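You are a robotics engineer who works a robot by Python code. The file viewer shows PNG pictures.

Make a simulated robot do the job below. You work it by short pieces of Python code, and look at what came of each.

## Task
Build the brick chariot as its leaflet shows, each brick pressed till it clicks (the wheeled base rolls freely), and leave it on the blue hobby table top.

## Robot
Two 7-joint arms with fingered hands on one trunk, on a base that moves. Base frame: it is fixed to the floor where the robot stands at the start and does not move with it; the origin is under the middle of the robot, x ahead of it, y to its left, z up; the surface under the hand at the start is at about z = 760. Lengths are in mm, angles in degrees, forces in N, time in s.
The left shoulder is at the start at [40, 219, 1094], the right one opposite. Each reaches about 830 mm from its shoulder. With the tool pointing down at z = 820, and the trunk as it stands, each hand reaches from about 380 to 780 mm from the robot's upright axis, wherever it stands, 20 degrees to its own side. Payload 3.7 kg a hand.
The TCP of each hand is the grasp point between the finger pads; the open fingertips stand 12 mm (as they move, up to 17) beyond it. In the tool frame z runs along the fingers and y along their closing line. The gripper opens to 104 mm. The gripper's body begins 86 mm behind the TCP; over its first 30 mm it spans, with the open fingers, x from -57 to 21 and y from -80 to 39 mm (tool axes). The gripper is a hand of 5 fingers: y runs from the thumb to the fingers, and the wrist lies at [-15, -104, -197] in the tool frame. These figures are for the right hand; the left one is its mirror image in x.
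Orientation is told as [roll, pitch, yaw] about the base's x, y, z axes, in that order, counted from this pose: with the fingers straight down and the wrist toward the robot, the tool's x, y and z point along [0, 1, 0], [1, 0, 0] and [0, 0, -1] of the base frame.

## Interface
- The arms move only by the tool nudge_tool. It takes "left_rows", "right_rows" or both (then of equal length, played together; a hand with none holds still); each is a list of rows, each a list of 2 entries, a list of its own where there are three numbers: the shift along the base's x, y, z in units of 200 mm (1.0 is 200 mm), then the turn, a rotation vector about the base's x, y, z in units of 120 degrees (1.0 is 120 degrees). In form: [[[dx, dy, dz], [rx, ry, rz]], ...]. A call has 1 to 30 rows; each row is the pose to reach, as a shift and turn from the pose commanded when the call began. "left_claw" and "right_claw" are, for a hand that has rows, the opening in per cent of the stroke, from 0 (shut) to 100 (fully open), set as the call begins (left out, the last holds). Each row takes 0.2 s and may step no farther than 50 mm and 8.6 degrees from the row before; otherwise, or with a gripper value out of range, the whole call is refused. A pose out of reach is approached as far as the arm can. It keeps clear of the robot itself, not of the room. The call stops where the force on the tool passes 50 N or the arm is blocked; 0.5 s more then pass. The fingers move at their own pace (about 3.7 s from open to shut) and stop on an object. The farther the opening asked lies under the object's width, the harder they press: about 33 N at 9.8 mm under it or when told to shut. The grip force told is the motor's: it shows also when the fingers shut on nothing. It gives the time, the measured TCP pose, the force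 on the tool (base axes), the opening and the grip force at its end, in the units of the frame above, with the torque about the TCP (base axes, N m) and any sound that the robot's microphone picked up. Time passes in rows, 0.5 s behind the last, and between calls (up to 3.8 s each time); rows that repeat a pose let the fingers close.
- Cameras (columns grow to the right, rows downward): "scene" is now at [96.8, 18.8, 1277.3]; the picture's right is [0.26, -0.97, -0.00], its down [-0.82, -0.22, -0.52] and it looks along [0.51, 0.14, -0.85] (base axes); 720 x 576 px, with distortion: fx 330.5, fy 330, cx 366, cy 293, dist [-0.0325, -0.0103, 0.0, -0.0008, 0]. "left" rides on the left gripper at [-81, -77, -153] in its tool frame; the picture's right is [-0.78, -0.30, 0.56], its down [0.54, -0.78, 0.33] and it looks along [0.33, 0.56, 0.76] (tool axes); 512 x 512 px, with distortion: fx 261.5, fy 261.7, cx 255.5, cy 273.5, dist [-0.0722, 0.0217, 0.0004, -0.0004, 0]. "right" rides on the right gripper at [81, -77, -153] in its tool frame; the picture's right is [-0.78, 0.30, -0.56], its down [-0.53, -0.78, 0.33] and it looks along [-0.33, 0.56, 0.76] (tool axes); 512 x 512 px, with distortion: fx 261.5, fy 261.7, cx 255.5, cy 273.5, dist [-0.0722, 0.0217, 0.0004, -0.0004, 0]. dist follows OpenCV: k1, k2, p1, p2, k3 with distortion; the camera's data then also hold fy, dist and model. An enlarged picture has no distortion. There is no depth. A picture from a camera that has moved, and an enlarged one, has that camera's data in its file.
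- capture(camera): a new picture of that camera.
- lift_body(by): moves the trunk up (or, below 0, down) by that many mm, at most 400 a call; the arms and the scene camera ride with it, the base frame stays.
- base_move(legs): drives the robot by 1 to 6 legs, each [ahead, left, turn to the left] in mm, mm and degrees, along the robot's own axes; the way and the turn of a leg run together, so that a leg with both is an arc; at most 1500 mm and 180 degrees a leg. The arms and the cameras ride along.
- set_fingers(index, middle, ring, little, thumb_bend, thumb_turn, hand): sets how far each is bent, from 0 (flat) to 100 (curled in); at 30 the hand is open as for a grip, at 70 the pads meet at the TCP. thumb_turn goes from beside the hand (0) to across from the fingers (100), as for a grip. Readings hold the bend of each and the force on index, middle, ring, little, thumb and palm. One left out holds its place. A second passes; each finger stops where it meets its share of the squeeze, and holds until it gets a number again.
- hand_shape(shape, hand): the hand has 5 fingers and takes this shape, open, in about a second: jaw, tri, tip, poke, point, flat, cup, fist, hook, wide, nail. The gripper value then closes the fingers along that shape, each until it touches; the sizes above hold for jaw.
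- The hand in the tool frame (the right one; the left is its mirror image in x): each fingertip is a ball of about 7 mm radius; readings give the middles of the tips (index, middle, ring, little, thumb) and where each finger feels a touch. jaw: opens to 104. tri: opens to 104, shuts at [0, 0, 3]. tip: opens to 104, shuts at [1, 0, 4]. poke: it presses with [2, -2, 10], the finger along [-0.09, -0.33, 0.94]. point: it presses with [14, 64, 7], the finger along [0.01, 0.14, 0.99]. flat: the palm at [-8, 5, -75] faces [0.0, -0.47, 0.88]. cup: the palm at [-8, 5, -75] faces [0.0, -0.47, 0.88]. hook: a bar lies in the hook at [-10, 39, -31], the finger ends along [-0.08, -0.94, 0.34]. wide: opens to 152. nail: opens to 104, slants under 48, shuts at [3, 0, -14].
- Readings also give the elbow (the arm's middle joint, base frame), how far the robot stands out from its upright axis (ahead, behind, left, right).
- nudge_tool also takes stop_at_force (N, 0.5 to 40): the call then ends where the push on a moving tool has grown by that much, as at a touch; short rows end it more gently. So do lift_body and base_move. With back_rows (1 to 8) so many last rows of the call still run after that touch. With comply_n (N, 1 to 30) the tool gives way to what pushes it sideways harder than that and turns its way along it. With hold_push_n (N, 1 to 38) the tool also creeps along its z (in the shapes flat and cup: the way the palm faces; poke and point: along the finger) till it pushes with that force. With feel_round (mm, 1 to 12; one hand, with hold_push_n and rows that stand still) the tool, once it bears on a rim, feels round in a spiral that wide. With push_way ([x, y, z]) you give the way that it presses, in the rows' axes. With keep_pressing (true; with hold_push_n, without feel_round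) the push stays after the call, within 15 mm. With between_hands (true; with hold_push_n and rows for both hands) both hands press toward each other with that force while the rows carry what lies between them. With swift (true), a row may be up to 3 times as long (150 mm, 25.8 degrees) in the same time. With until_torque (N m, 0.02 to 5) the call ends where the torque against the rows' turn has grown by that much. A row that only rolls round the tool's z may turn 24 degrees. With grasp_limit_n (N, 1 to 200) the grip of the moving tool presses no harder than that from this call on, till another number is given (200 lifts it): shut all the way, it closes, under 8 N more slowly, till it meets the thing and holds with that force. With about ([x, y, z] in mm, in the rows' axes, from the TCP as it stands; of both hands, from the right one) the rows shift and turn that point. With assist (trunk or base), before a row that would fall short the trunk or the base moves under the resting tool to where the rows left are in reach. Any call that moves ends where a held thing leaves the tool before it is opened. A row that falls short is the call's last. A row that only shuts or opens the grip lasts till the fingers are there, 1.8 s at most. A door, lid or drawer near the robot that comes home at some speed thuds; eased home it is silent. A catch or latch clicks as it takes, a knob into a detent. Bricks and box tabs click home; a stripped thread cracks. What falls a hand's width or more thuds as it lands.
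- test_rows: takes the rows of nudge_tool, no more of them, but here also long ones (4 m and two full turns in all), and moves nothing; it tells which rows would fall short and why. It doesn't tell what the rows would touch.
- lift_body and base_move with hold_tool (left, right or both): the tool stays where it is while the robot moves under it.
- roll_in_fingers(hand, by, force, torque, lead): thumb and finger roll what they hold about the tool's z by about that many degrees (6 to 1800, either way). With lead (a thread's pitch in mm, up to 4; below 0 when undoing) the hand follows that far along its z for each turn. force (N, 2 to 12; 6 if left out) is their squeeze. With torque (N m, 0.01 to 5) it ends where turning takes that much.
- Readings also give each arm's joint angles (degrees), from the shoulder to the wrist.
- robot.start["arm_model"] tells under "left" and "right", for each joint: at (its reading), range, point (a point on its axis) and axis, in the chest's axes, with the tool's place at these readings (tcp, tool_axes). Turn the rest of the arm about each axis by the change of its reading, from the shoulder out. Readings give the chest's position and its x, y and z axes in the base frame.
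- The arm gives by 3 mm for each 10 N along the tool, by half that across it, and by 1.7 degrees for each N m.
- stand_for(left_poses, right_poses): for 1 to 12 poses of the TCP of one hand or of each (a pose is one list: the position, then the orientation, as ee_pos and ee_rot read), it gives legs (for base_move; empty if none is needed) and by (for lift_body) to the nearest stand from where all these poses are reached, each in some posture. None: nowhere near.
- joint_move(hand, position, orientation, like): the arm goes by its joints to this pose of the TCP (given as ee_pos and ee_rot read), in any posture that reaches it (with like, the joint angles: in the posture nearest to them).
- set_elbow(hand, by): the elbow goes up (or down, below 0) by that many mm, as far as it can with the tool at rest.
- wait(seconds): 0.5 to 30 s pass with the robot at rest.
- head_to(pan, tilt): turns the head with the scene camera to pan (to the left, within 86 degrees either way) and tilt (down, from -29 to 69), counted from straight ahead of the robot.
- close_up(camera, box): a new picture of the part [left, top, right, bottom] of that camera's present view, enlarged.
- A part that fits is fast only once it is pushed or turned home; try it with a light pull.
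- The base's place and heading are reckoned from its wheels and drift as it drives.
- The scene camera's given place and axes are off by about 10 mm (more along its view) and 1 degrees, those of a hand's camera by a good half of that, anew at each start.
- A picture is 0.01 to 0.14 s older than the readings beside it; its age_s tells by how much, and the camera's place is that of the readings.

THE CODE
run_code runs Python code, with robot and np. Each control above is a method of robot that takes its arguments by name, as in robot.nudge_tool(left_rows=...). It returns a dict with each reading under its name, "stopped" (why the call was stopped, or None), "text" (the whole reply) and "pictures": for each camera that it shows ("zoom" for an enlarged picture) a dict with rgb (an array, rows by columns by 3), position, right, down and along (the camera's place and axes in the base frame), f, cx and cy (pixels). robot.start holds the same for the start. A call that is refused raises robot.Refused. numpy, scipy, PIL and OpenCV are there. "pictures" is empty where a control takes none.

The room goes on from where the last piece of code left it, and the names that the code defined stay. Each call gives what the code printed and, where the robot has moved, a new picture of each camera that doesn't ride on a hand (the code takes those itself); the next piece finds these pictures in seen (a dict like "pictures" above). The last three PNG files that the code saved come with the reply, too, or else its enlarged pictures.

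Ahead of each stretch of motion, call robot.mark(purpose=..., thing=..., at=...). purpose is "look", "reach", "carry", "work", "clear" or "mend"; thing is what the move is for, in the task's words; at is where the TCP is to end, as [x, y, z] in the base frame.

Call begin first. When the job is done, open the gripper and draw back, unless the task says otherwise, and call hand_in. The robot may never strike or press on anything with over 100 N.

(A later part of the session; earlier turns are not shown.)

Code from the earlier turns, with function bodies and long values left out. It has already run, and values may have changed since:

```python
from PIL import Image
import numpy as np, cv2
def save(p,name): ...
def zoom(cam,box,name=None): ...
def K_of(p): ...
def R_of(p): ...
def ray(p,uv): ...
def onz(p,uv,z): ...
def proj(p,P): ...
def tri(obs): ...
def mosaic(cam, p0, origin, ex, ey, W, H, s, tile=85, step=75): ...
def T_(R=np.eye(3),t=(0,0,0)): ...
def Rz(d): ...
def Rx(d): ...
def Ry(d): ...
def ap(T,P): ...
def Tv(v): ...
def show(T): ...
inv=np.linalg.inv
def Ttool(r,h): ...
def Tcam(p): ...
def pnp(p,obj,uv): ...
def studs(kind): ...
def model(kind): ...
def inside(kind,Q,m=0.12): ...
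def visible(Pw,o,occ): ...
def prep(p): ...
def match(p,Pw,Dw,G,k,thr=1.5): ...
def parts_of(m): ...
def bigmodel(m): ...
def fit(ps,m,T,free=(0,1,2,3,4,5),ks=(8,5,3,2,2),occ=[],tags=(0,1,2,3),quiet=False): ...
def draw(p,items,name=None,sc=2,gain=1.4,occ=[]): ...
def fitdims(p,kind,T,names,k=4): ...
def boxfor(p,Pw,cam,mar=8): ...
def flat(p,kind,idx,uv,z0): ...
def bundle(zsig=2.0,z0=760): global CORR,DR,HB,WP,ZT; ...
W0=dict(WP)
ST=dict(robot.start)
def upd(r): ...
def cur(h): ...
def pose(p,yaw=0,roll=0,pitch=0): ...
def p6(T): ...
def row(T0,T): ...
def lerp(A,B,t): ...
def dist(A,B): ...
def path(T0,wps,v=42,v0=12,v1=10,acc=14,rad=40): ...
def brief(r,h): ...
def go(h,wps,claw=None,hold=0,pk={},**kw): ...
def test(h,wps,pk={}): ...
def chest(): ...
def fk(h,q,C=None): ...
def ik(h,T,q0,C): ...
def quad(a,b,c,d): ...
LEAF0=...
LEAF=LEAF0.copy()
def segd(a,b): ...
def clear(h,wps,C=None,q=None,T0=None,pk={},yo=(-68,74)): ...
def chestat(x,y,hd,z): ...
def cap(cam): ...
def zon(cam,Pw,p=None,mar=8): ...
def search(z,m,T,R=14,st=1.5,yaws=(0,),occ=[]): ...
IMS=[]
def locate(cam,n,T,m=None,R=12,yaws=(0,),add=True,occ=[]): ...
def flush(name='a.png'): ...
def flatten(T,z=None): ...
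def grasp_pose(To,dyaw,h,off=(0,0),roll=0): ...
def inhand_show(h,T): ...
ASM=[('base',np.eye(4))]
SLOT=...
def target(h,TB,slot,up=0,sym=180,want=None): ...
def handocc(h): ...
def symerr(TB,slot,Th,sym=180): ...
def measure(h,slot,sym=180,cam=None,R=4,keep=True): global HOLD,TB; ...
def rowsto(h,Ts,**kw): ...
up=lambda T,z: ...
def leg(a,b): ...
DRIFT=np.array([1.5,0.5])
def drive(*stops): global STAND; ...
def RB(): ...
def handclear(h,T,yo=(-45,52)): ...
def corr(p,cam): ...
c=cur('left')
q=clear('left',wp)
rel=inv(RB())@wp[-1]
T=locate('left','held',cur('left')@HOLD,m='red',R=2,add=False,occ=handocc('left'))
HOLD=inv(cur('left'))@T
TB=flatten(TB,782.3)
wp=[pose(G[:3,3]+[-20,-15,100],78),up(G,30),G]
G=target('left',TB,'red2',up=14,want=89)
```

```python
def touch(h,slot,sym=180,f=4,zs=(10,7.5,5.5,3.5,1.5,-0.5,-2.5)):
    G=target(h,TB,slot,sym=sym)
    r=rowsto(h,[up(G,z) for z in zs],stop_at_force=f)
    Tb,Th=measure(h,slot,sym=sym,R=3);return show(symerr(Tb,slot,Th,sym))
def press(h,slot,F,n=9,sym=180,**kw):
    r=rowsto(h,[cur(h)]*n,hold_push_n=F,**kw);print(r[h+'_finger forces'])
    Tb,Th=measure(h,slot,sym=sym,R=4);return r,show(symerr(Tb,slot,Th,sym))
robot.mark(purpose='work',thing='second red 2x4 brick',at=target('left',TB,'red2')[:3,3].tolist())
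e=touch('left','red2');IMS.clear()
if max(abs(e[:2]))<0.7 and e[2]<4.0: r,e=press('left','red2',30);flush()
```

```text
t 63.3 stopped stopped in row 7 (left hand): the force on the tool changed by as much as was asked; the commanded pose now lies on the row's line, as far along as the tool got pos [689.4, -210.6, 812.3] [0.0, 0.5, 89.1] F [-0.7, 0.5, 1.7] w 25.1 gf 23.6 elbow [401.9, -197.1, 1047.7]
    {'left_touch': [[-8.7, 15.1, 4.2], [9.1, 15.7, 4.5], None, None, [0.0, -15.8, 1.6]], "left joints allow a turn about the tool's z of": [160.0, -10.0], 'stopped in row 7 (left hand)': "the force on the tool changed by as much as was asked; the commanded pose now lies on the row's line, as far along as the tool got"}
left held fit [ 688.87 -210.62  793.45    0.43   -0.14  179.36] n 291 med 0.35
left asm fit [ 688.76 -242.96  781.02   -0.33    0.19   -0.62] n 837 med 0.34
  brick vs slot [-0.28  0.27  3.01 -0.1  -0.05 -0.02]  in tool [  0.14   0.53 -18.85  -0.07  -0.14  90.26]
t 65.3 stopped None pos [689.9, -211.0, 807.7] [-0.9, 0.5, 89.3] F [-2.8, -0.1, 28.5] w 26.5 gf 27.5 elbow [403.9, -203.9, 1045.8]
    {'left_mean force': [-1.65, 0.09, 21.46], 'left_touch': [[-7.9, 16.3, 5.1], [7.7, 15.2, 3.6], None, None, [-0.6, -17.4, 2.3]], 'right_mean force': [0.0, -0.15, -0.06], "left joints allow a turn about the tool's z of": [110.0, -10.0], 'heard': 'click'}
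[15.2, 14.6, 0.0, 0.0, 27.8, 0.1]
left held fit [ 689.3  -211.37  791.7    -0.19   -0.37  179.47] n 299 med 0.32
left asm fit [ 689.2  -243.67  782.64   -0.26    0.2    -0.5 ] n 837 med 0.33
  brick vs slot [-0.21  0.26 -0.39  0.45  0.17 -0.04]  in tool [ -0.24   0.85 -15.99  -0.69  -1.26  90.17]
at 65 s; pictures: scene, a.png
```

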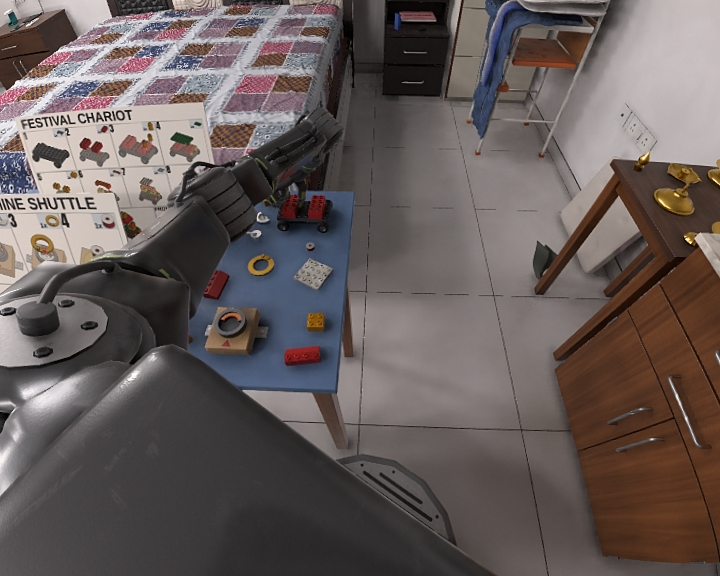

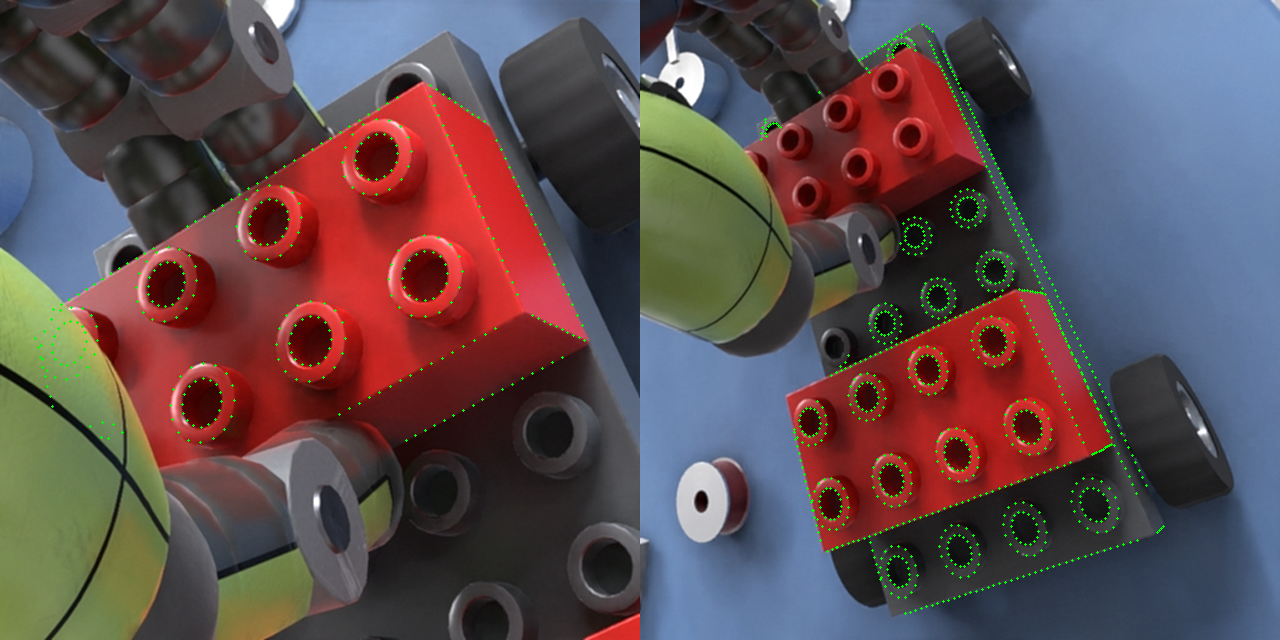

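```python
ASM.append(SLOT['red2'])
def release(h,thing,w,n=7):
    global TB
    c=cur(h);robot.mark(purpose='clear',thing=thing,at=(c[:3,3]+[0,0,50]).tolist())
    if ST[h+'_force'][2]>4: r=rowsto(h,[c]*n,hold_push_n=1)
    assert ST[h+'_force'][2]<7
    r=go(h,[],claw=w,hold=1)
    TB=locate(h,'asm',TB,m=ASM,R=5,add=False,occ=handocc(h))
release('left','second red 2x4 brick',42);flush()
def setdrift(d):
    global DRIFT,LEAF
    DRIFT=np.array(d,float);LEAF=LEAF0+np.r_[DRIFT,0]
Tw=locate('scene','white',WP['white'],add=False);IMS.clear();setdrift((Tw[:3,3]-WP['white'][:3,3])[:2]);print(DRIFT)
q0=np.array([66,67,-31,82,71,-87,4.])
for st in ((-40,-230,0),(-40,-150,0)):
    print('r2',st,end=' ');clear('left',[pose((290,440,900),10),pose((290,436,779),10)],C=chestat(*st,1164),q=q0,T0=pose((280,400,1085),10),yo=(-40,44))
for st in ((80,-590,0),(60,-570,0)):
    for yw,ro in ((-30,12),(-45,12),(-45,16),(-60,16)):
        print('r1',st,yw,ro,end=' ');clear('left',[pose((335,-70,820),yw,ro),pose((335,-65,779),yw,ro)],C=chestat(*st,1164),q=q0,T0=pose((335,-110,900),yw,ro),yo=(-40,44))
    for x in (712,664):
        print('place',x,end=' ');clear('left',[pose((x,-187,800),0)],C=chestat(*st,1164),q=q0,T0=pose((600,-200,1000),0),yo=(-40,44))
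```

```text
t 66.9 stopped None pos [688.5, -210.9, 809.5] [-0.2, 0.7, 89.3] F [-0.2, 0.0, 1.1] w 24.5 gf 21.7 elbow [401.4, -197.9, 1044.7]
    {'left_mean force': [-1.64, -0.05, 7.57], 'left_touch': [[-8.7, 14.3, 3.9], [9.1, 15.6, 2.8], None, None, [-0.4, -17.2, 2.6]], 'right_mean force': [-0.14, 0.1, -0.14], "left joints allow a turn about the tool's z of": [160.0, -10.0]}
t 68.2 stopped None pos [688.6, -209.6, 808.0] [-0.2, 0.9, 89.2] F [0.5, -0.1, -0.4] w 42.5 gf 0.0 elbow [402.0, -199.1, 1046.7]
    {'left_mean force': [0.1, 0.04, 0.77], 'right_mean force': [0.09, 0.34, 0.15], "left joints allow a turn about the tool's z of": [160.0, -10.0]}
left asm fit [ 688.32 -242.35  781.95   -0.29    0.16   -0.63] n 1138 med 0.31
scene white fit [ 511.87 -286.89  760.24    0.07   -0.11  -25.41] n 645 med 0.14
[ 0.16 -4.09]
r2 (-40, -230, 0) {'fing': 14, 'thumb': 19, 'body': 18, 'cam': 117, 'upper': 240, 'fore': 157, 'ik': 0} q [  6.  36.  55.  72.  42. -79. -46.] elbow [ 34. 187. 918.] wrist [185. 433. 976.]
r2 (-40, -150, 0) {'fing': 14, 'thumb': 19, 'body': 18, 'cam': 117, 'upper': 397, 'fore': 157, 'ik': 0} q [  66.   99. -108.   93.   83.  -12.   12.] elbow [ -31.  387. 1170.] wrist [185. 433. 976.]
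r1 (80, -590, 0) -30 12 {'fing': 30, 'thumb': 8, 'body': 0, 'cam': 155, 'upper': 385, 'fore': 120, 'ik': 0} q [  93.  116. -130.  106.  111.  -22.  -67.] elbow [  -5.  -77. 1144.] wrist [231. -36. 975.]
r1 (80, -590, 0) -45 12 {'fing': 34, 'thumb': 4, 'body': 0, 'cam': 148, 'upper': 376, 'fore': 109, 'ik': 0} q [ 103.  116. -133.   99.  121.  -37.  -90.] elbow [  -1.  -78. 1124.] wrist [243. -10. 975.]
r1 (80, -590, 0) -45 16 {'fing': 35, 'thumb': 4, 'body': 0, 'cam': 152, 'upper': 383, 'fore': 116, 'ik': 0} q [ 105.  119. -134.  102.  116.  -35.  -90.] elbow [ -15.  -85. 1115.] wrist [233. -19. 973.]
r1 (80, -590, 0) -60 16 {'fing': 38, 'thumb': 3, 'body': 0, 'cam': 143, 'upper': 368, 'fore': 103, 'ik': 0} q [ 107.  115. -135.   95.  125.  -46. -108.] elbow [   5.  -77. 1115.] wrist [248.   6. 973.]
place 712 {'fing': 103, 'thumb': 105, 'body': 61, 'cam': 180, 'upper': 119, 'fore': 88, 'ik': 0} q [ 50.  42. -43.  57.  54. -51.   5.] elbow [ 315. -169. 1017.] wrist [ 608. -172.  997.]
place 664 {'fing': 98, 'thumb': 101, 'body': 59, 'cam': 194, 'upper': 125, 'fore': 83, 'ik': 0} q [ 41.  51. -42.  74.  53. -52.  14.] elbow [ 269. -134. 1016.] wrist [ 560. -172.  997.]
r1 (60, -570, 0) -30 12 {'fing': 30, 'thumb': 8, 'body': 0, 'cam': 155, 'upper': 381, 'fore': 120, 'ik': 0} q [  80.  109. -123.  108.  111.  -14.  -61.] elbow [  10.  -44. 1168.] wrist [231. -36. 975.]
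r1 (60, -570, 0) -45 12 {'fing': 34, 'thumb': 4, 'body': 0, 'cam': 148, 'upper': 376, 'fore': 109, 'ik': 0} q [  94.  110. -130.  102.  125.  -29.  -88.] elbow [   6.  -46. 1145.] wrist [243. -10. 975.]
r1 (60, -570, 0) -45 16 {'fing': 35, 'thumb': 4, 'body': 0, 'cam': 152, 'upper': 382, 'fore': 116, 'ik': 0} q [  96.  112. -132.  105.  120.  -26.  -87.] elbow [  -6.  -51. 1140.] wrist [233. -19. 973.]
r1 (60, -570, 0) -60 16 {'fing': 38, 'thumb': 3, 'body': 0, 'cam': 143, 'upper': 370, 'fore': 103, 'ik': 0} q [  99.  109. -133.   98.  131.  -38. -108.] elbow [  10.  -46. 1137.] wrist [248.   6. 973.]
place 712 {'fing': 103, 'thumb': 105, 'body': 61, 'cam': 180, 'upper': 118, 'fore': 86, 'ik': 0} q [ 53.  37. -44.  52.  52. -51.   5.] elbow [ 315. -169. 1019.] wrist [ 608. -172.  997.]
place 664 {'fing': 98, 'thumb': 101, 'body': 59, 'cam': 194, 'upper': 122, 'fore': 82, 'ik': 0} q [ 44.  46. -43.  70.  50. -53.  14.] elbow [ 269. -131. 1011.] wrist [ 560. -172.  997.]
at 68 s; pictures: scene, a.png
```

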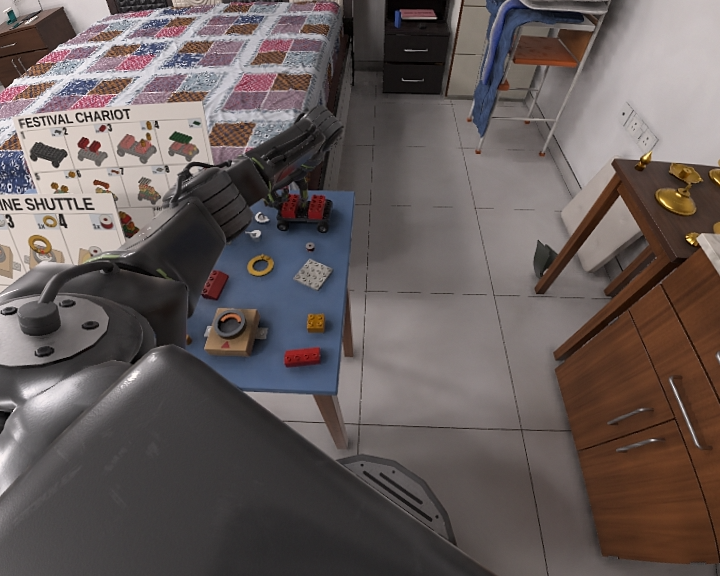

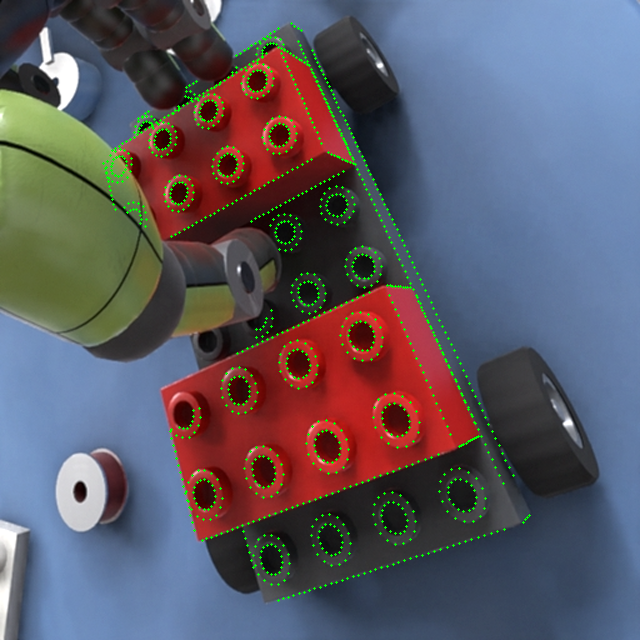

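```python
c=cur('left');wp=[up(c,55),pose(c[:3,3]+[-40,-20,150],60),RB()@pose((430,440,1085),10)]
q=clear('left',wp,yo=(-45,52));test('left',wp)
st=(-45,10,0);leg(ST['robot x, y, heading'],st)
B=T_(Rz(st[2]),(st[0],st[1],0))
clear('left',[pose((290,445,960),10),pose((290,436,779),10)],C=chestat(*st,1164),q=q,T0=B@inv(RB())@wp[-1],yo=(-40,44))
wp[-1]=RB()@pose((370,450,1085),10);q=clear('left',wp,yo=(-45,52));test('left',wp)
clear('left',[pose((285,445,960),10),pose((290,436,779),10)],C=chestat(*st,1164),q=q,T0=B@inv(RB())@wp[-1],yo=(-40,44));
```

```text
{'fing': 89, 'thumb': 141, 'body': 98, 'cam': 197, 'upper': 59, 'fore': 77, 'ik': 0} q [ 61.  87. -37. 112.  77. -82.  33.] elbow [ 300.    7. 1166.] wrist [ 466. -205. 1282.]
19 rows: every row is in reach
left fingertips at the last pose, as now bent (base frame): [[583.0, -273.0, 1082.0], [589.0, -256.0, 1083.0], [562.0, -229.0, 1143.0], [564.0, -218.0, 1149.0], [532.0, -245.0, 1083.0]]
leg [-124.  418.] 30.0 table leg clearance 22
{'fing': 14, 'thumb': 19, 'body': 18, 'cam': 117, 'upper': 385, 'fore': 157, 'ik': 0} q [ 48.  94. -93. 121.  16. -34.  83.] elbow [  -9.  548. 1164.] wrist [184. 433. 976.]
{'fing': 89, 'thumb': 141, 'body': 98, 'cam': 197, 'upper': 58, 'fore': 76, 'ik': 0} q [ 62. 104. -43. 121.  87. -72.  32.] elbow [ 227.   43. 1208.] wrist [ 419. -166. 1282.]
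19 rows: every row is in reach
left fingertips at the last pose, as now bent (base frame): [[536.0, -235.0, 1082.0], [542.0, -218.0, 1083.0], [515.0, -191.0, 1143.0], [517.0, -180.0, 1149.0], [485.0, -207.0, 1083.0]]
{'fing': 14, 'thumb': 19, 'body': 18, 'cam': 117, 'upper': 397, 'fore': 157, 'ik': 0} q [ 52.  94. -96. 121.  17. -34.  83.] elbow [ -10.  548. 1164.] wrist [184. 433. 976.]
at 68 s; pictures: scene
```

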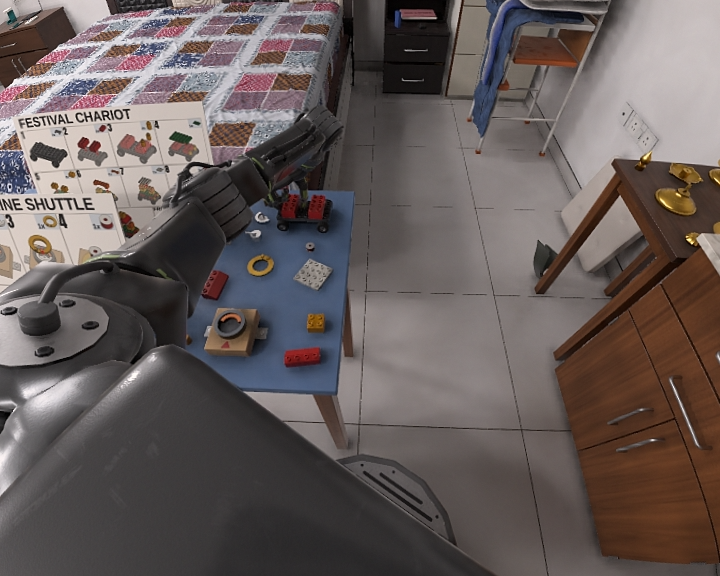

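```python
wp[-1]=RB()@pose((420,460,1085),0)
robot.mark(purpose='clear',thing='second red 2x4 brick',at=wp[-1][:3,3].tolist())
r=go('left',wp)
TB=locate('left','asm',TB,m=ASM,R=6,add=False,occ=handocc('left'))
robot.mark(purpose='reach',thing='yellow round brick',at=[290,432,779])
drive((-45,-10,0))
r=upd(robot.hand_shape(shape='tip',hand='left'));print(r['left_fingertips'],r['left_bend'],r['left_grip_width'])
Ty3=locate('left','y3',T_(t=np.r_[DRIFT,0])@WP['y3'],R=8,occ=handocc('left'))
Tr=T_(t=Ty3[:3,3]+W0['r2'][:3,3]-W0['y3'][:3,3]);Tr[2,3]=ZT
def locrnd(cam,T,R=4,free=(0,1),occ=[]):
    z=zon(cam,ap(T,model('rnd')[0]))
    if R: T=search(z,'rnd',T,R=R,st=0.5,occ=occ)
    print(cam,'rnd',end=' ');T=fit(z,'rnd',T,free=free,ks=(6,4,3,2),occ=occ)
    im=draw(z,[('rnd',T)],sc=1.25,gain=1.1,occ=occ);IMS.append(cv2.resize(im,(int(640*im.shape[1]/im.shape[0]),640)));locrnd.z=z;return T
Tr=locrnd('left',Tr,R=6,occ=handocc('left'));locrnd('scene',Tr,R=6);flush()
```

```text
t 72.8 stopped None pos [562.2, -233.3, 1085.0] [-0.1, -0.4, -29.9] F [1.1, 0.1, 0.2] w 42.9 gf 0.0 elbow [274.1, 22.4, 1184.7]
    {"left joints allow a turn about the tool's z of": [90.0, -60.0]}
left asm fit [ 689.55 -242.82  781.9     0.05   -0.11   -0.74] n 1473 med 0.24
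leg [-119.  398.] 30.0 table leg clearance 23
t 76.0 None [-41.2, -17.6, -1.0] None
[[-1.5, 55.9, 2.8], [8.9, -3.4, -44.2], [24.8, -6.9, -55.3], [36.4, -7.6, -62.0], [-0.7, -58.6, 1.8]] [32.0, 91.0, 95.0, 96.0, 33.0, 97.0] 96.2
left y3 fit [347.96 457.04 761.67  -0.52  -0.42  39.14] n 231 med 0.24
left rnd fit [294.79 430.27 760.     0.     0.     0.  ] n 80 med 0.25
scene rnd fit [294.42 431.24 760.     0.     0.     0.  ] n 80 med 0.35
at 78 s; pictures: scene
```

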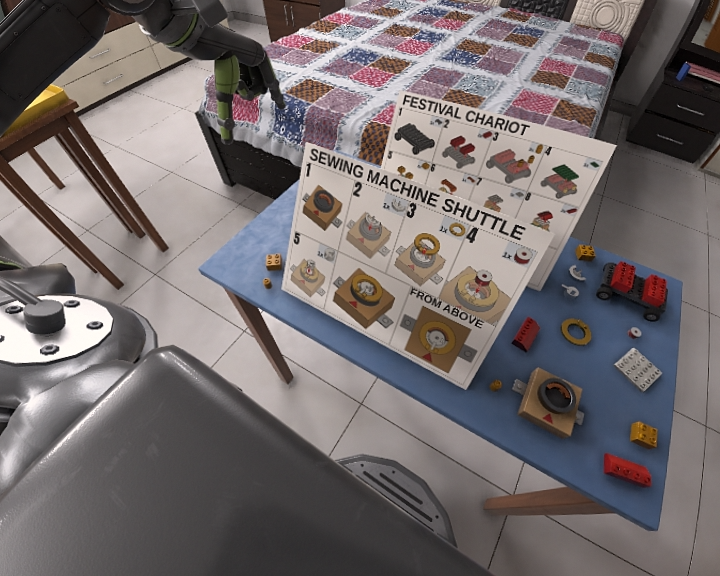

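```python
setdrift((5,-6))
G=pose(Tr[:3,3]+[0,1,18.5],0)
wp=[T_(t=(5,16,250))@G,T_(t=(0,6,110))@G,up(G,35)]
clear('left',wp[:1],yo=(-68,70));clear('left',wp+[G],yo=(-40,46));t=test('left',wp+[G])
assert 'every row is in reach' in t
r=go('left',wp,claw=32,pk=dict(v=34));print(r['left_fingertips'],r['left_joint angles'])
Ty3=locate('left','y3',Ty3,R=4,occ=handocc('left'),add=False)
Tr[2,3]=Ty3[2,3]
Tr=locrnd('left',Tr,R=4,occ=handocc('left'));print(inhand_show('left',Tr));T2=locrnd('left',Tr,R=0,free=(0,1,2),occ=handocc('left'));flush('p.png')
```

```text
{'fing': 46, 'thumb': 92, 'body': 92, 'cam': 233, 'upper': 394, 'fore': 266, 'ik': 0} q [ 59. 117. -58. 123.  95. -50.  14.] elbow [ -96.  497. 1240.] wrist [ 195.  462. 1226.]
{'fing': 10, 'thumb': 17, 'body': 10, 'cam': 130, 'upper': 394, 'fore': 159, 'ik': 0} q [  61.   98. -106.  116.   25.  -21.   65.] elbow [ -14.  522. 1172.] wrist [190. 446. 976.]
11 rows: every row is in reach
left fingertips at the last pose, as now bent (base frame): [[350.0, 432.0, 775.0], [290.0, 441.0, 825.0], [287.0, 457.0, 833.0], [286.0, 469.0, 840.0], [235.0, 431.0, 776.0]]
t 82.7 stopped None pos [293.1, 433.8, 814.2] [-0.1, 0.1, 0.1] F [0.2, -0.1, -0.8] w 30.3 gf 0.0 elbow [-31.1, 515.1, 1191.0]
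    {"left joints allow a turn about the tool's z of": [0.0, -130.0]}
[[-0.2, 22.3, 3.4], [9.4, -4.4, -46.3], [24.8, -6.9, -55.3], [36.4, -7.6, -62.0], [-0.1, -23.7, 3.6]] [54.5, 102.6, -94.2, 119.6, 37.5, -22.4, 54.3]
left y3 fit [347.17 459.67 759.54  -0.32  -0.09  38.94] n 110 med 0.37
left rnd fit [293.83 432.59 759.54   0.     0.     0.  ] n 80 med 0.31
[  0.82  -1.12 -54.66   0.1   -0.1   -0.1 ]
left rnd fit [294.03 432.77 759.13   0.     0.     0.  ] n 79 med 0.27
at 83 s; pictures: scene, p.png
```

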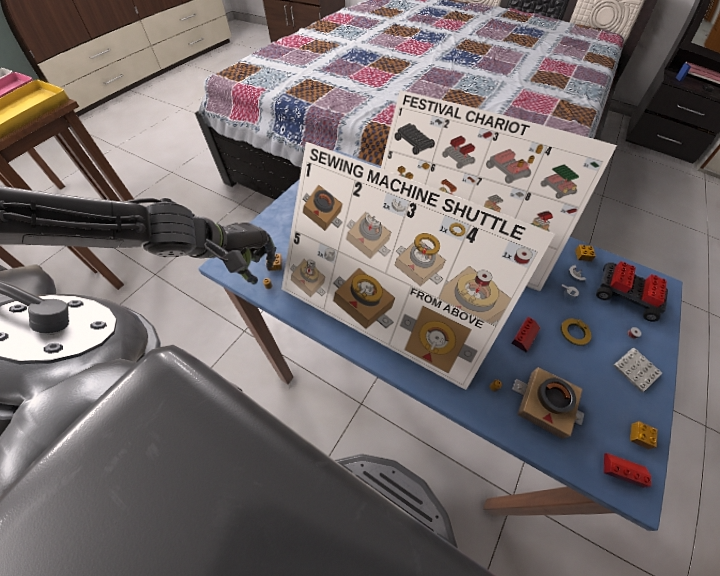

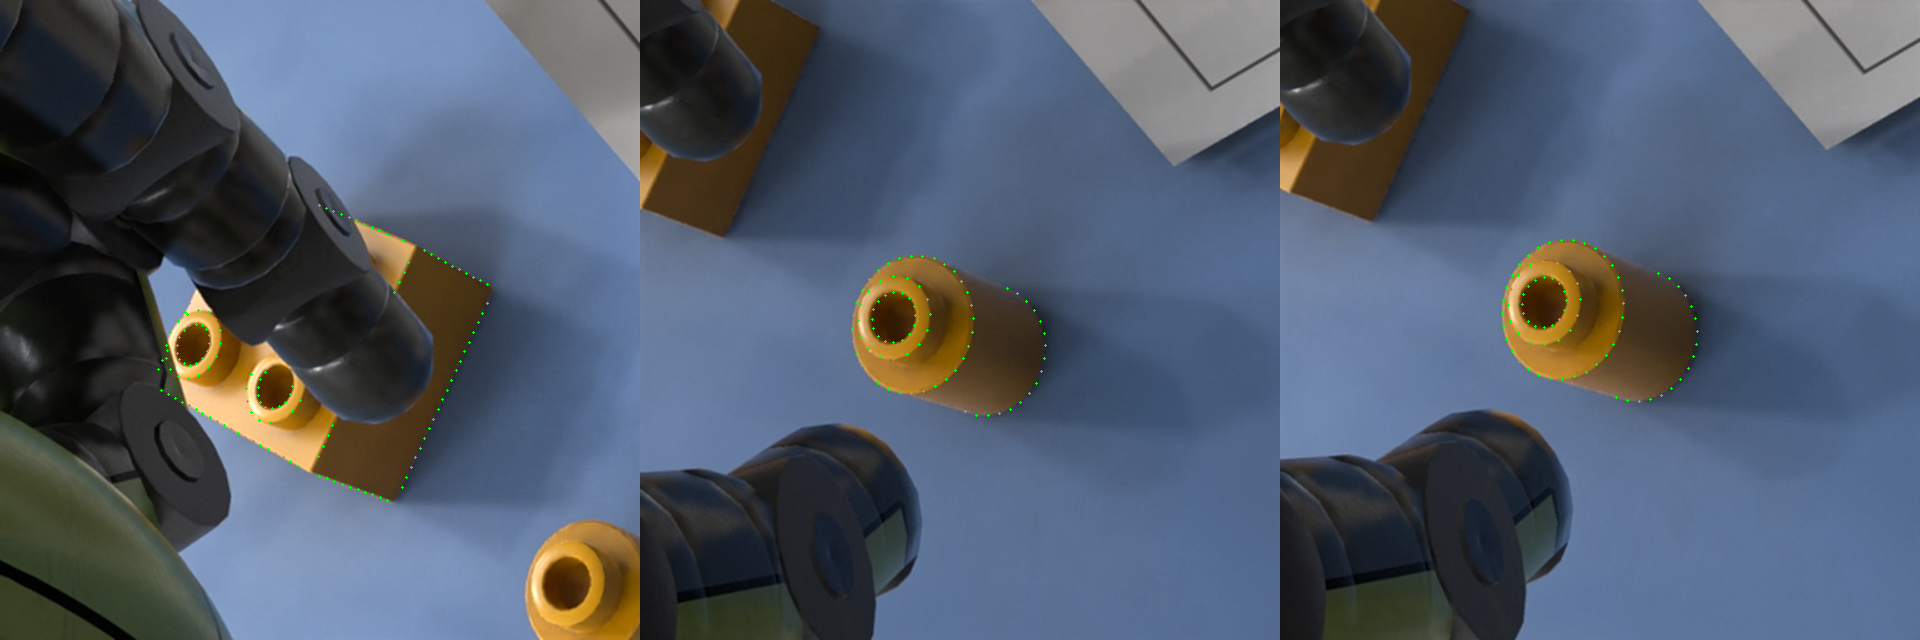

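```python
G=pose(T2[:3,3]+[0.3,0.2,18],0)
r=go('left',[G],pk=dict(v=16,v1=5,acc=6))
Tr=locrnd('left',T2,R=3,free=(0,1,2),occ=handocc('left'));e=inhand_show('left',Tr);print('in tool',e)
if len(fit.M[0][2])>45 and abs(e[0])<2.5 and abs(e[1])<1.3 and abs(e[2]+18)<1.5:
    r=go('left',[],claw=2,hold=3);print(r['left_finger forces'],r['left_fingertips'])
    T=locrnd('left',Tr,R=2,free=(0,1,2,3,4),occ=handocc('left'));print('in tool',inhand_show('left',T));HOLD=inv(cur('left'))@T
flush('p.png')
```

```text
t 83.9 stopped None pos [294.8, 431.5, 776.1] [0.0, 0.1, 0.1] F [1.1, 0.8, -0.2] w 30.3 gf 0.1 elbow [-10.5, 517.9, 1174.9]
    {"left joints allow a turn about the tool's z of": [0.0, -130.0]}
left rnd fit [294.87 431.59 758.11   0.     0.     0.  ] n 78 med 0.58
in tool [  0.1    0.09 -17.99   0.    -0.1   -0.1 ]
t 85.8 stopped None pos [294.6, 431.7, 775.7] [0.0, 0.1, 0.1] F [-0.7, 1.0, -0.6] w 7.5 gf 32.8 elbow [-10.5, 517.9, 1174.9]
    {'left_mean force': [-0.1, -0.12, 0.09], 'left_touch': [[-1.5, 8.0, 4.2], None, None, None, [0.0, -6.8, 2.4]], 'right_mean force': [0.11, 0.03, -0.16], "left joints allow a turn about the tool's z of": [0.0, -130.0]}
[30.2, 0.0, 0.0, 0.1, 30.2, 0.0] [[-0.6, 11.9, 4.5], [8.6, -3.0, -55.0], [25.6, -7.0, -62.9], [35.7, -7.1, -68.0], [0.0, -11.7, 2.5]]
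left rnd fit [294.59 431.93 759.76   1.16   3.23   0.01] n 56 med 0.36
in tool [  0.02   0.23 -15.94   1.16   3.13  -0.09]
at 86 s; pictures: scene, p.png
```

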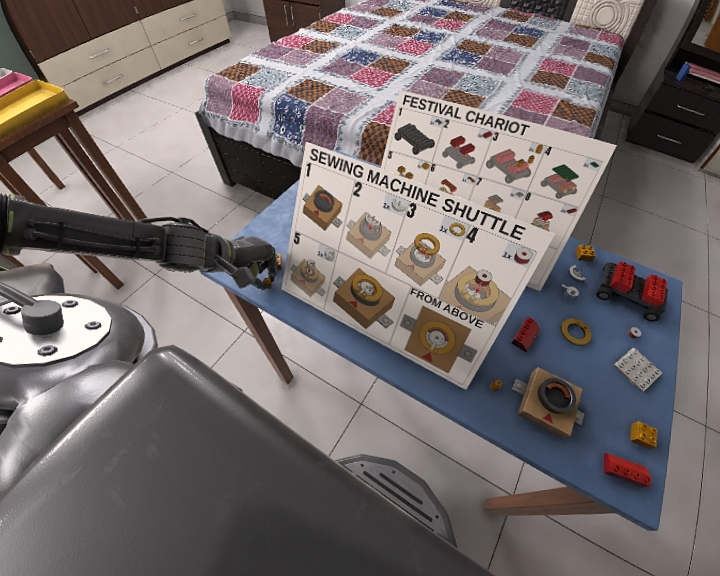

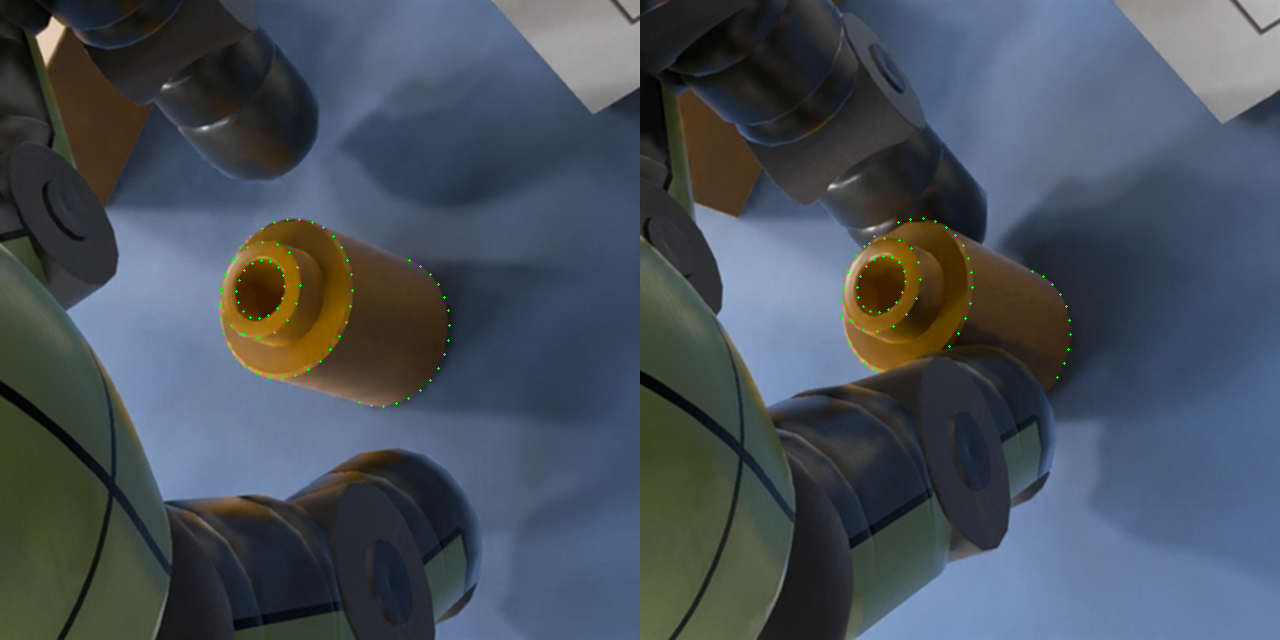

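```python
robot.mark(purpose='carry',thing='yellow round brick',at=[668,-188,809])
c=cur('left');wp=[up(c,40),T_(t=(2,14,200))@c,RB()@pose((400,440,1085),0),RB()@pose((520,370,1092),0)]
clear('left',wp,yo=(-36,40));t=test('left',wp);assert 'every row is in reach' in t
r=go('left',wp,pk=dict(rad=70))
drive((-32,-400,0),(75,-580,3))
print(ST['stands out'],ST['right_elbow'],ST['right_ee_pos'],ST['left_ee_pos'])
TB=locate('scene','asm',TB,m=ASM,R=15,add=False)
Tw=locate('scene','white',WP['white'],R=15,add=False);setdrift((Tw[:3,3]-WP['white'][:3,3])[:2]);print(DRIFT)
T=locrnd('left',cur('left')@HOLD,R=2,free=(0,1,2,3,4),occ=handocc('left'));print('in tool',inhand_show('left',T));flush('p.png')
save(cap('right'),'q.png')
```

```text
{'fing': 11, 'thumb': 21, 'body': 11, 'cam': 135, 'upper': 249, 'fore': 164, 'ik': 0} q [ 73.  63. -43.  99.  68. -90.  27.] elbow [ 162.  479. 1134.] wrist [ 381.  360. 1289.]
14 rows: every row is in reach
left fingertips at the last pose, as now bent (base frame): [[498.0, 342.0, 1088.0], [483.0, 352.0, 1148.0], [479.0, 368.0, 1155.0], [480.0, 379.0, 1160.0], [474.0, 344.0, 1090.0]]
t 89.2 stopped None pos [486.0, 343.4, 1092.9] [0.3, -0.2, -1.3] F [-0.1, -0.5, 0.9] w 7.6 gf 33.0 elbow [165.3, 472.8, 1127.2]
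    {'left_touch': [[-0.8, 7.4, 3.4], None, None, None, [0.9, -7.3, 1.8]], "left joints allow a turn about the tool's z of": [100.0, -140.0]}
leg [  13. -382.] 1.0 table leg clearance 48
leg [ 102. -183.] 3 table leg clearance 32
t 94.5 stopped in leg 2: the held thing left the tool; the commanded pose is now the measured one [76.0, -579.0, 3.4] thud, thud, thud, thud
[560.0, 341.0, 570.0, 532.0] [349.5, -1023.0, 1123.6] [525.1, -776.3, 1102.5] [572.1, -182.4, 1091.4]
scene asm fit [ 688.78 -240.93  782.46    0.04    0.01   -0.49] n 1303 med 0.19
scene white fit [ 512.73 -285.68  760.22    0.07    0.03  -25.18] n 654 med 0.18
[ 1.03 -2.88]
left rnd fit [ 565.52 -190.63 1096.84    5.8    -4.12    2.39] n 27 med 0.22
in tool [-6.97 -7.87  5.49  5.6  -3.92 -0.49]
at 95 s; pictures: scene, q.png
```

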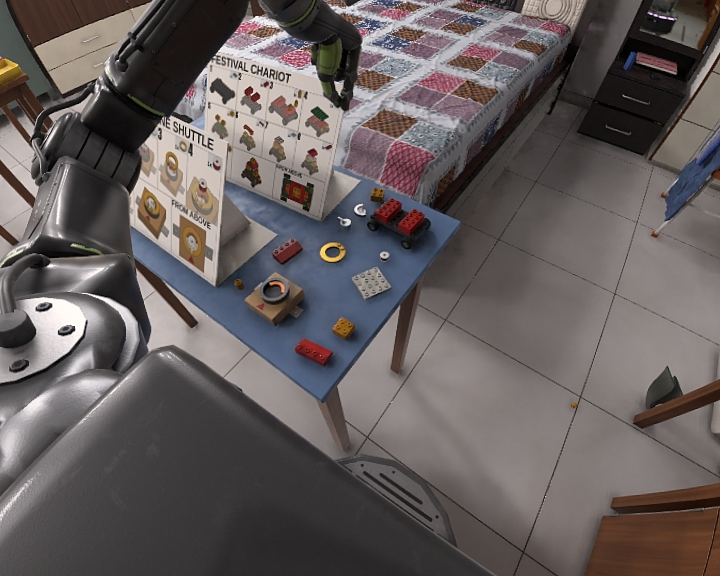

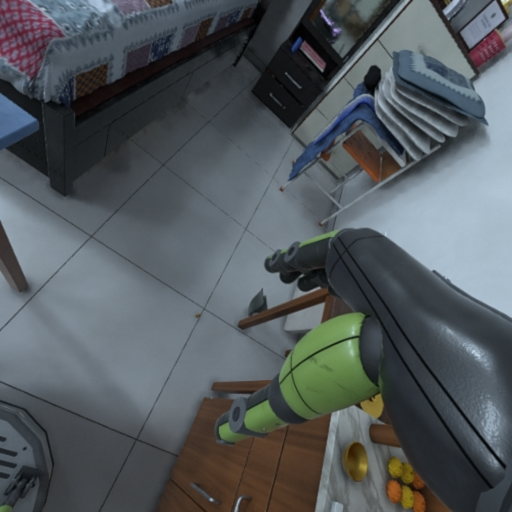

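```python
print(ST['text'][:900])
S3=cap('scene');R3=cap('right')
print(onz(S3,(574,405),8),onz(R3,(198,316),8))
P=onz(S3,(574,405),8)
za_=zon('scene',[P]);save(za_,'p.png')
zoom('scene',[225,160,475,400],'q.png')
save(cap('left'),'r.png')
```

```text
time: 94.5
left_ee_pos: [572.1, -182.4, 1091.4]
left_ee_rot: [0.2, -0.2, 2.9]
left_force: [0.2, -0.1, 0.0]
left_moment: [0.02, -0.02, 0.02]
left_grip_width: 0.0
left_gripper_force: 32.9
left_shape: tip
left_bend: [76.0, 96.0, 98.0, 99.0, 75.0, 100.0]
left_finger forces: [0.0, 0.0, 0.1, 0.0, 0.0, 0.1]
left_fingertips: [[-4.4, -14.2, -2.8], [9.1, -2.8, -51.6], [25.3, -6.9, -59.6], [35.5, -7.8, -66.1], [5.5, 5.7, -2.8]]
left_joint angles: [69.7, 62.5, -38.5, 99.8, 67.0, -91.1, 25.3]
left_elbow: [240.7, -77.1, 1127.2]
right_ee_pos: [525.1, -776.3, 1102.5]
right_ee_rot: [0.0, 0.2, 3.4]
right_force: [0.0, 0.2, -0.3]
right_moment: [-0.03, 0.0, 0.01]
right_grip_width: 103.7
right_gripper_force: 0.0
right_shape: jaw
right_bend: [30.0, 30.0, 30.0, 30.0, 30.0, 97.0]
right_finger forces: [0.0, 0.0, 0.0, 0.0, 0.0, 0.0]
right_fingertips: [[6.5, 58.2, 3.6], [-11.4, 60.1, 4.1], [-28.1, 59.0, -0.2], [-42
[ 954.91 -986.4     8.  ] [ 947.96 -987.62    8.  ]
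at 95 s; pictures: p.png, q.png, r.png
```

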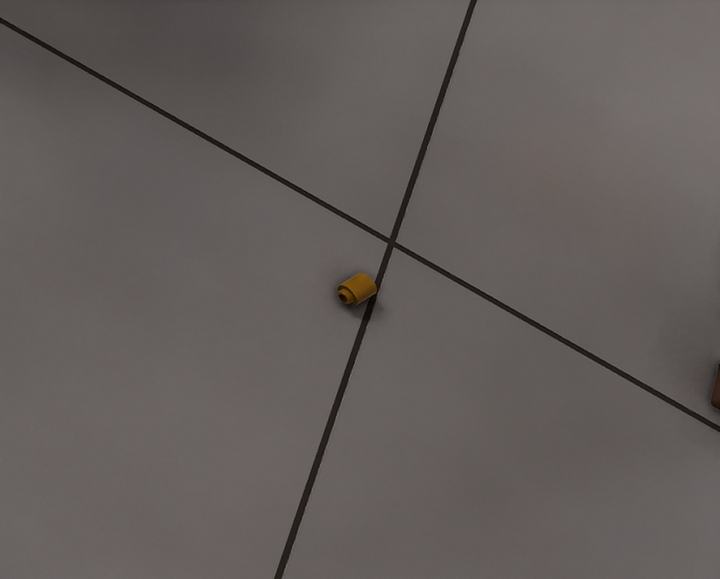

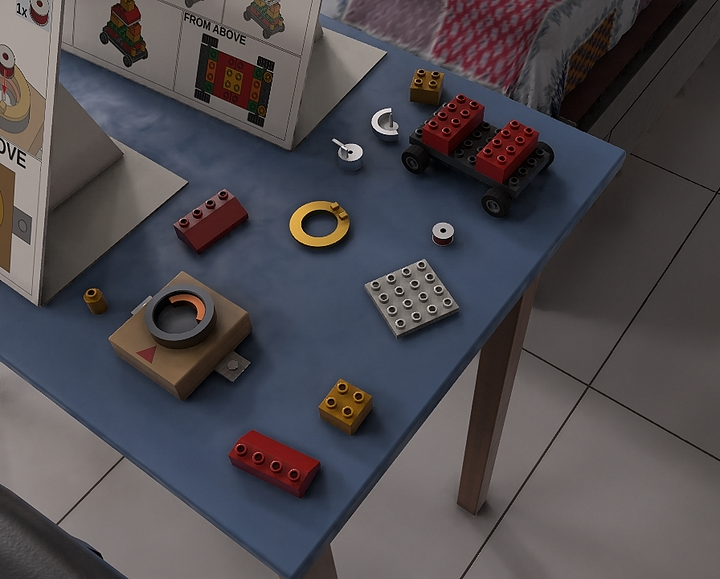

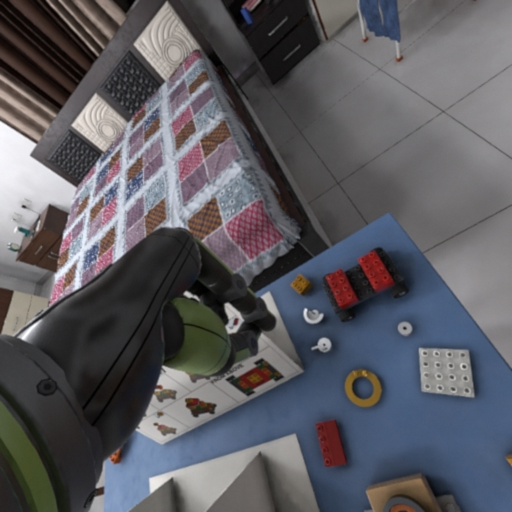

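```python
def lying(c,yaw): # stud points along yaw
    R=Rz(yaw)@Ry(90);return T_(R,np.array(c)-R@[0,0,9.6])
def fitlying(z,T,occ=[],ks=(5,3,2,2)):
    T=fit(z,'rnd',T,free=(1,2,3),ks=ks,occ=occ,quiet=True);c=ap(T,[0,0,9.6]);yw=np.degrees(np.arctan2(T[1,2],T[0,2]));print('lying',c,round(yw,1),len(fit.M[0][2]));return T,c,yw
a=onz(za_,(343.5,297.5),7.8);b=onz(za_,(358.5,289),7.8);yw=np.degrees(np.arctan2(*(a-b)[[1,0]]))
Tf,cf,yf=fitlying(za_,lying(b,yw))
im=draw(za_,[('rnd',Tf)],sc=6,gain=2)[1500:2000,1900:2400]
zr=zon('right',[cf]);im2=draw(zr,[('rnd',Tf)],sc=6,gain=1.5)[1286:1786,1286:1786]
Image.fromarray(np.hstack([im,im2])).save('p1.png')
print('floor pts scene',onz(S3,[(636,424),(613,508),(603,516),(397,372),(349,449),(654,236)],0))
print('floor pts right',onz(R3,[(240,326),(213,388),(204,398),(150,505),(22,290),(62,193),(281,189),(321,223)],0))
print('bed',onz(R3,[(72,193),(240,130)],0))
for zt in (0,):
    for lean in (0,25,35,45):
        G=pose(cf+[0,0,4],yf-90,-lean)
        print(lean,p6(G),robot.stand_for(right_poses=[p6(G)])['text'])
G=pose(cf+[0,0,4],yf-180,0);print(robot.stand_for(right_poses=[p6(G)])['text'])
Image.fromarray(cv2.resize(np.clip(R3['rgb']*1.3,0,255).astype(np.uint8),None,fx=2,fy=2,interpolation=cv2.INTER_CUBIC)).save('p2.png')
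```

```text
lying [ 954.56 -988.78    7.8 ] 151.4 74
floor pts scene [[ 1031.98 -1224.5      0.  ]
 [  680.93 -1228.51     0.  ]
 [  635.85 -1205.38     0.  ]
 [  652.07  -328.56     0.  ]
 [  293.48  -351.88     0.  ]
 [ 2211.14 -1085.29     0.  ]]
floor pts right [[ 1032.56 -1224.39     0.  ]
 [  682.68 -1223.97     0.  ]
 [  624.77 -1202.32     0.  ]
 [  198.74 -1177.95     0.  ]
 [  651.35  -330.53     0.  ]
 [ 1090.71  -145.72     0.  ]
 [ 2213.67 -1079.4      0.  ]
 [ 2237.16 -1535.22     0.  ]]
bed [[1120.27 -172.37    0.  ]
 [2439.97 -550.62    0.  ]]
0 [954.5607278760515, -988.7768314826392, 11.799999999999955, 0.0, 0.0, 61.35054023823422] legs: [[675.0, -225.0, 0.0]]
by: -400.0
25 [954.5607278760515, -988.7768314826392, 11.799999999999955, -24.999999999999996, 0.0, 61.3505402382342] legs: [[600.0, -225.0, 0.0], [0.0, 0.0, 15.0]]
by: -400.0
35 [954.5607278760515, -988.7768314826392, 11.799999999999955, -34.99999999999999, 0.0, 61.3505402382342] legs: None
by: None
45 [954.5607278760515, -988.7768314826392, 11.799999999999955, -45.000000000000014, -1.2722218725854067e-14, 61.35054023823422] legs: None
by: None
legs: [[600.0, -150.0, 0.0]]
by: -400.0
at 95 s; pictures: scene, p1.png, p2.png
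```

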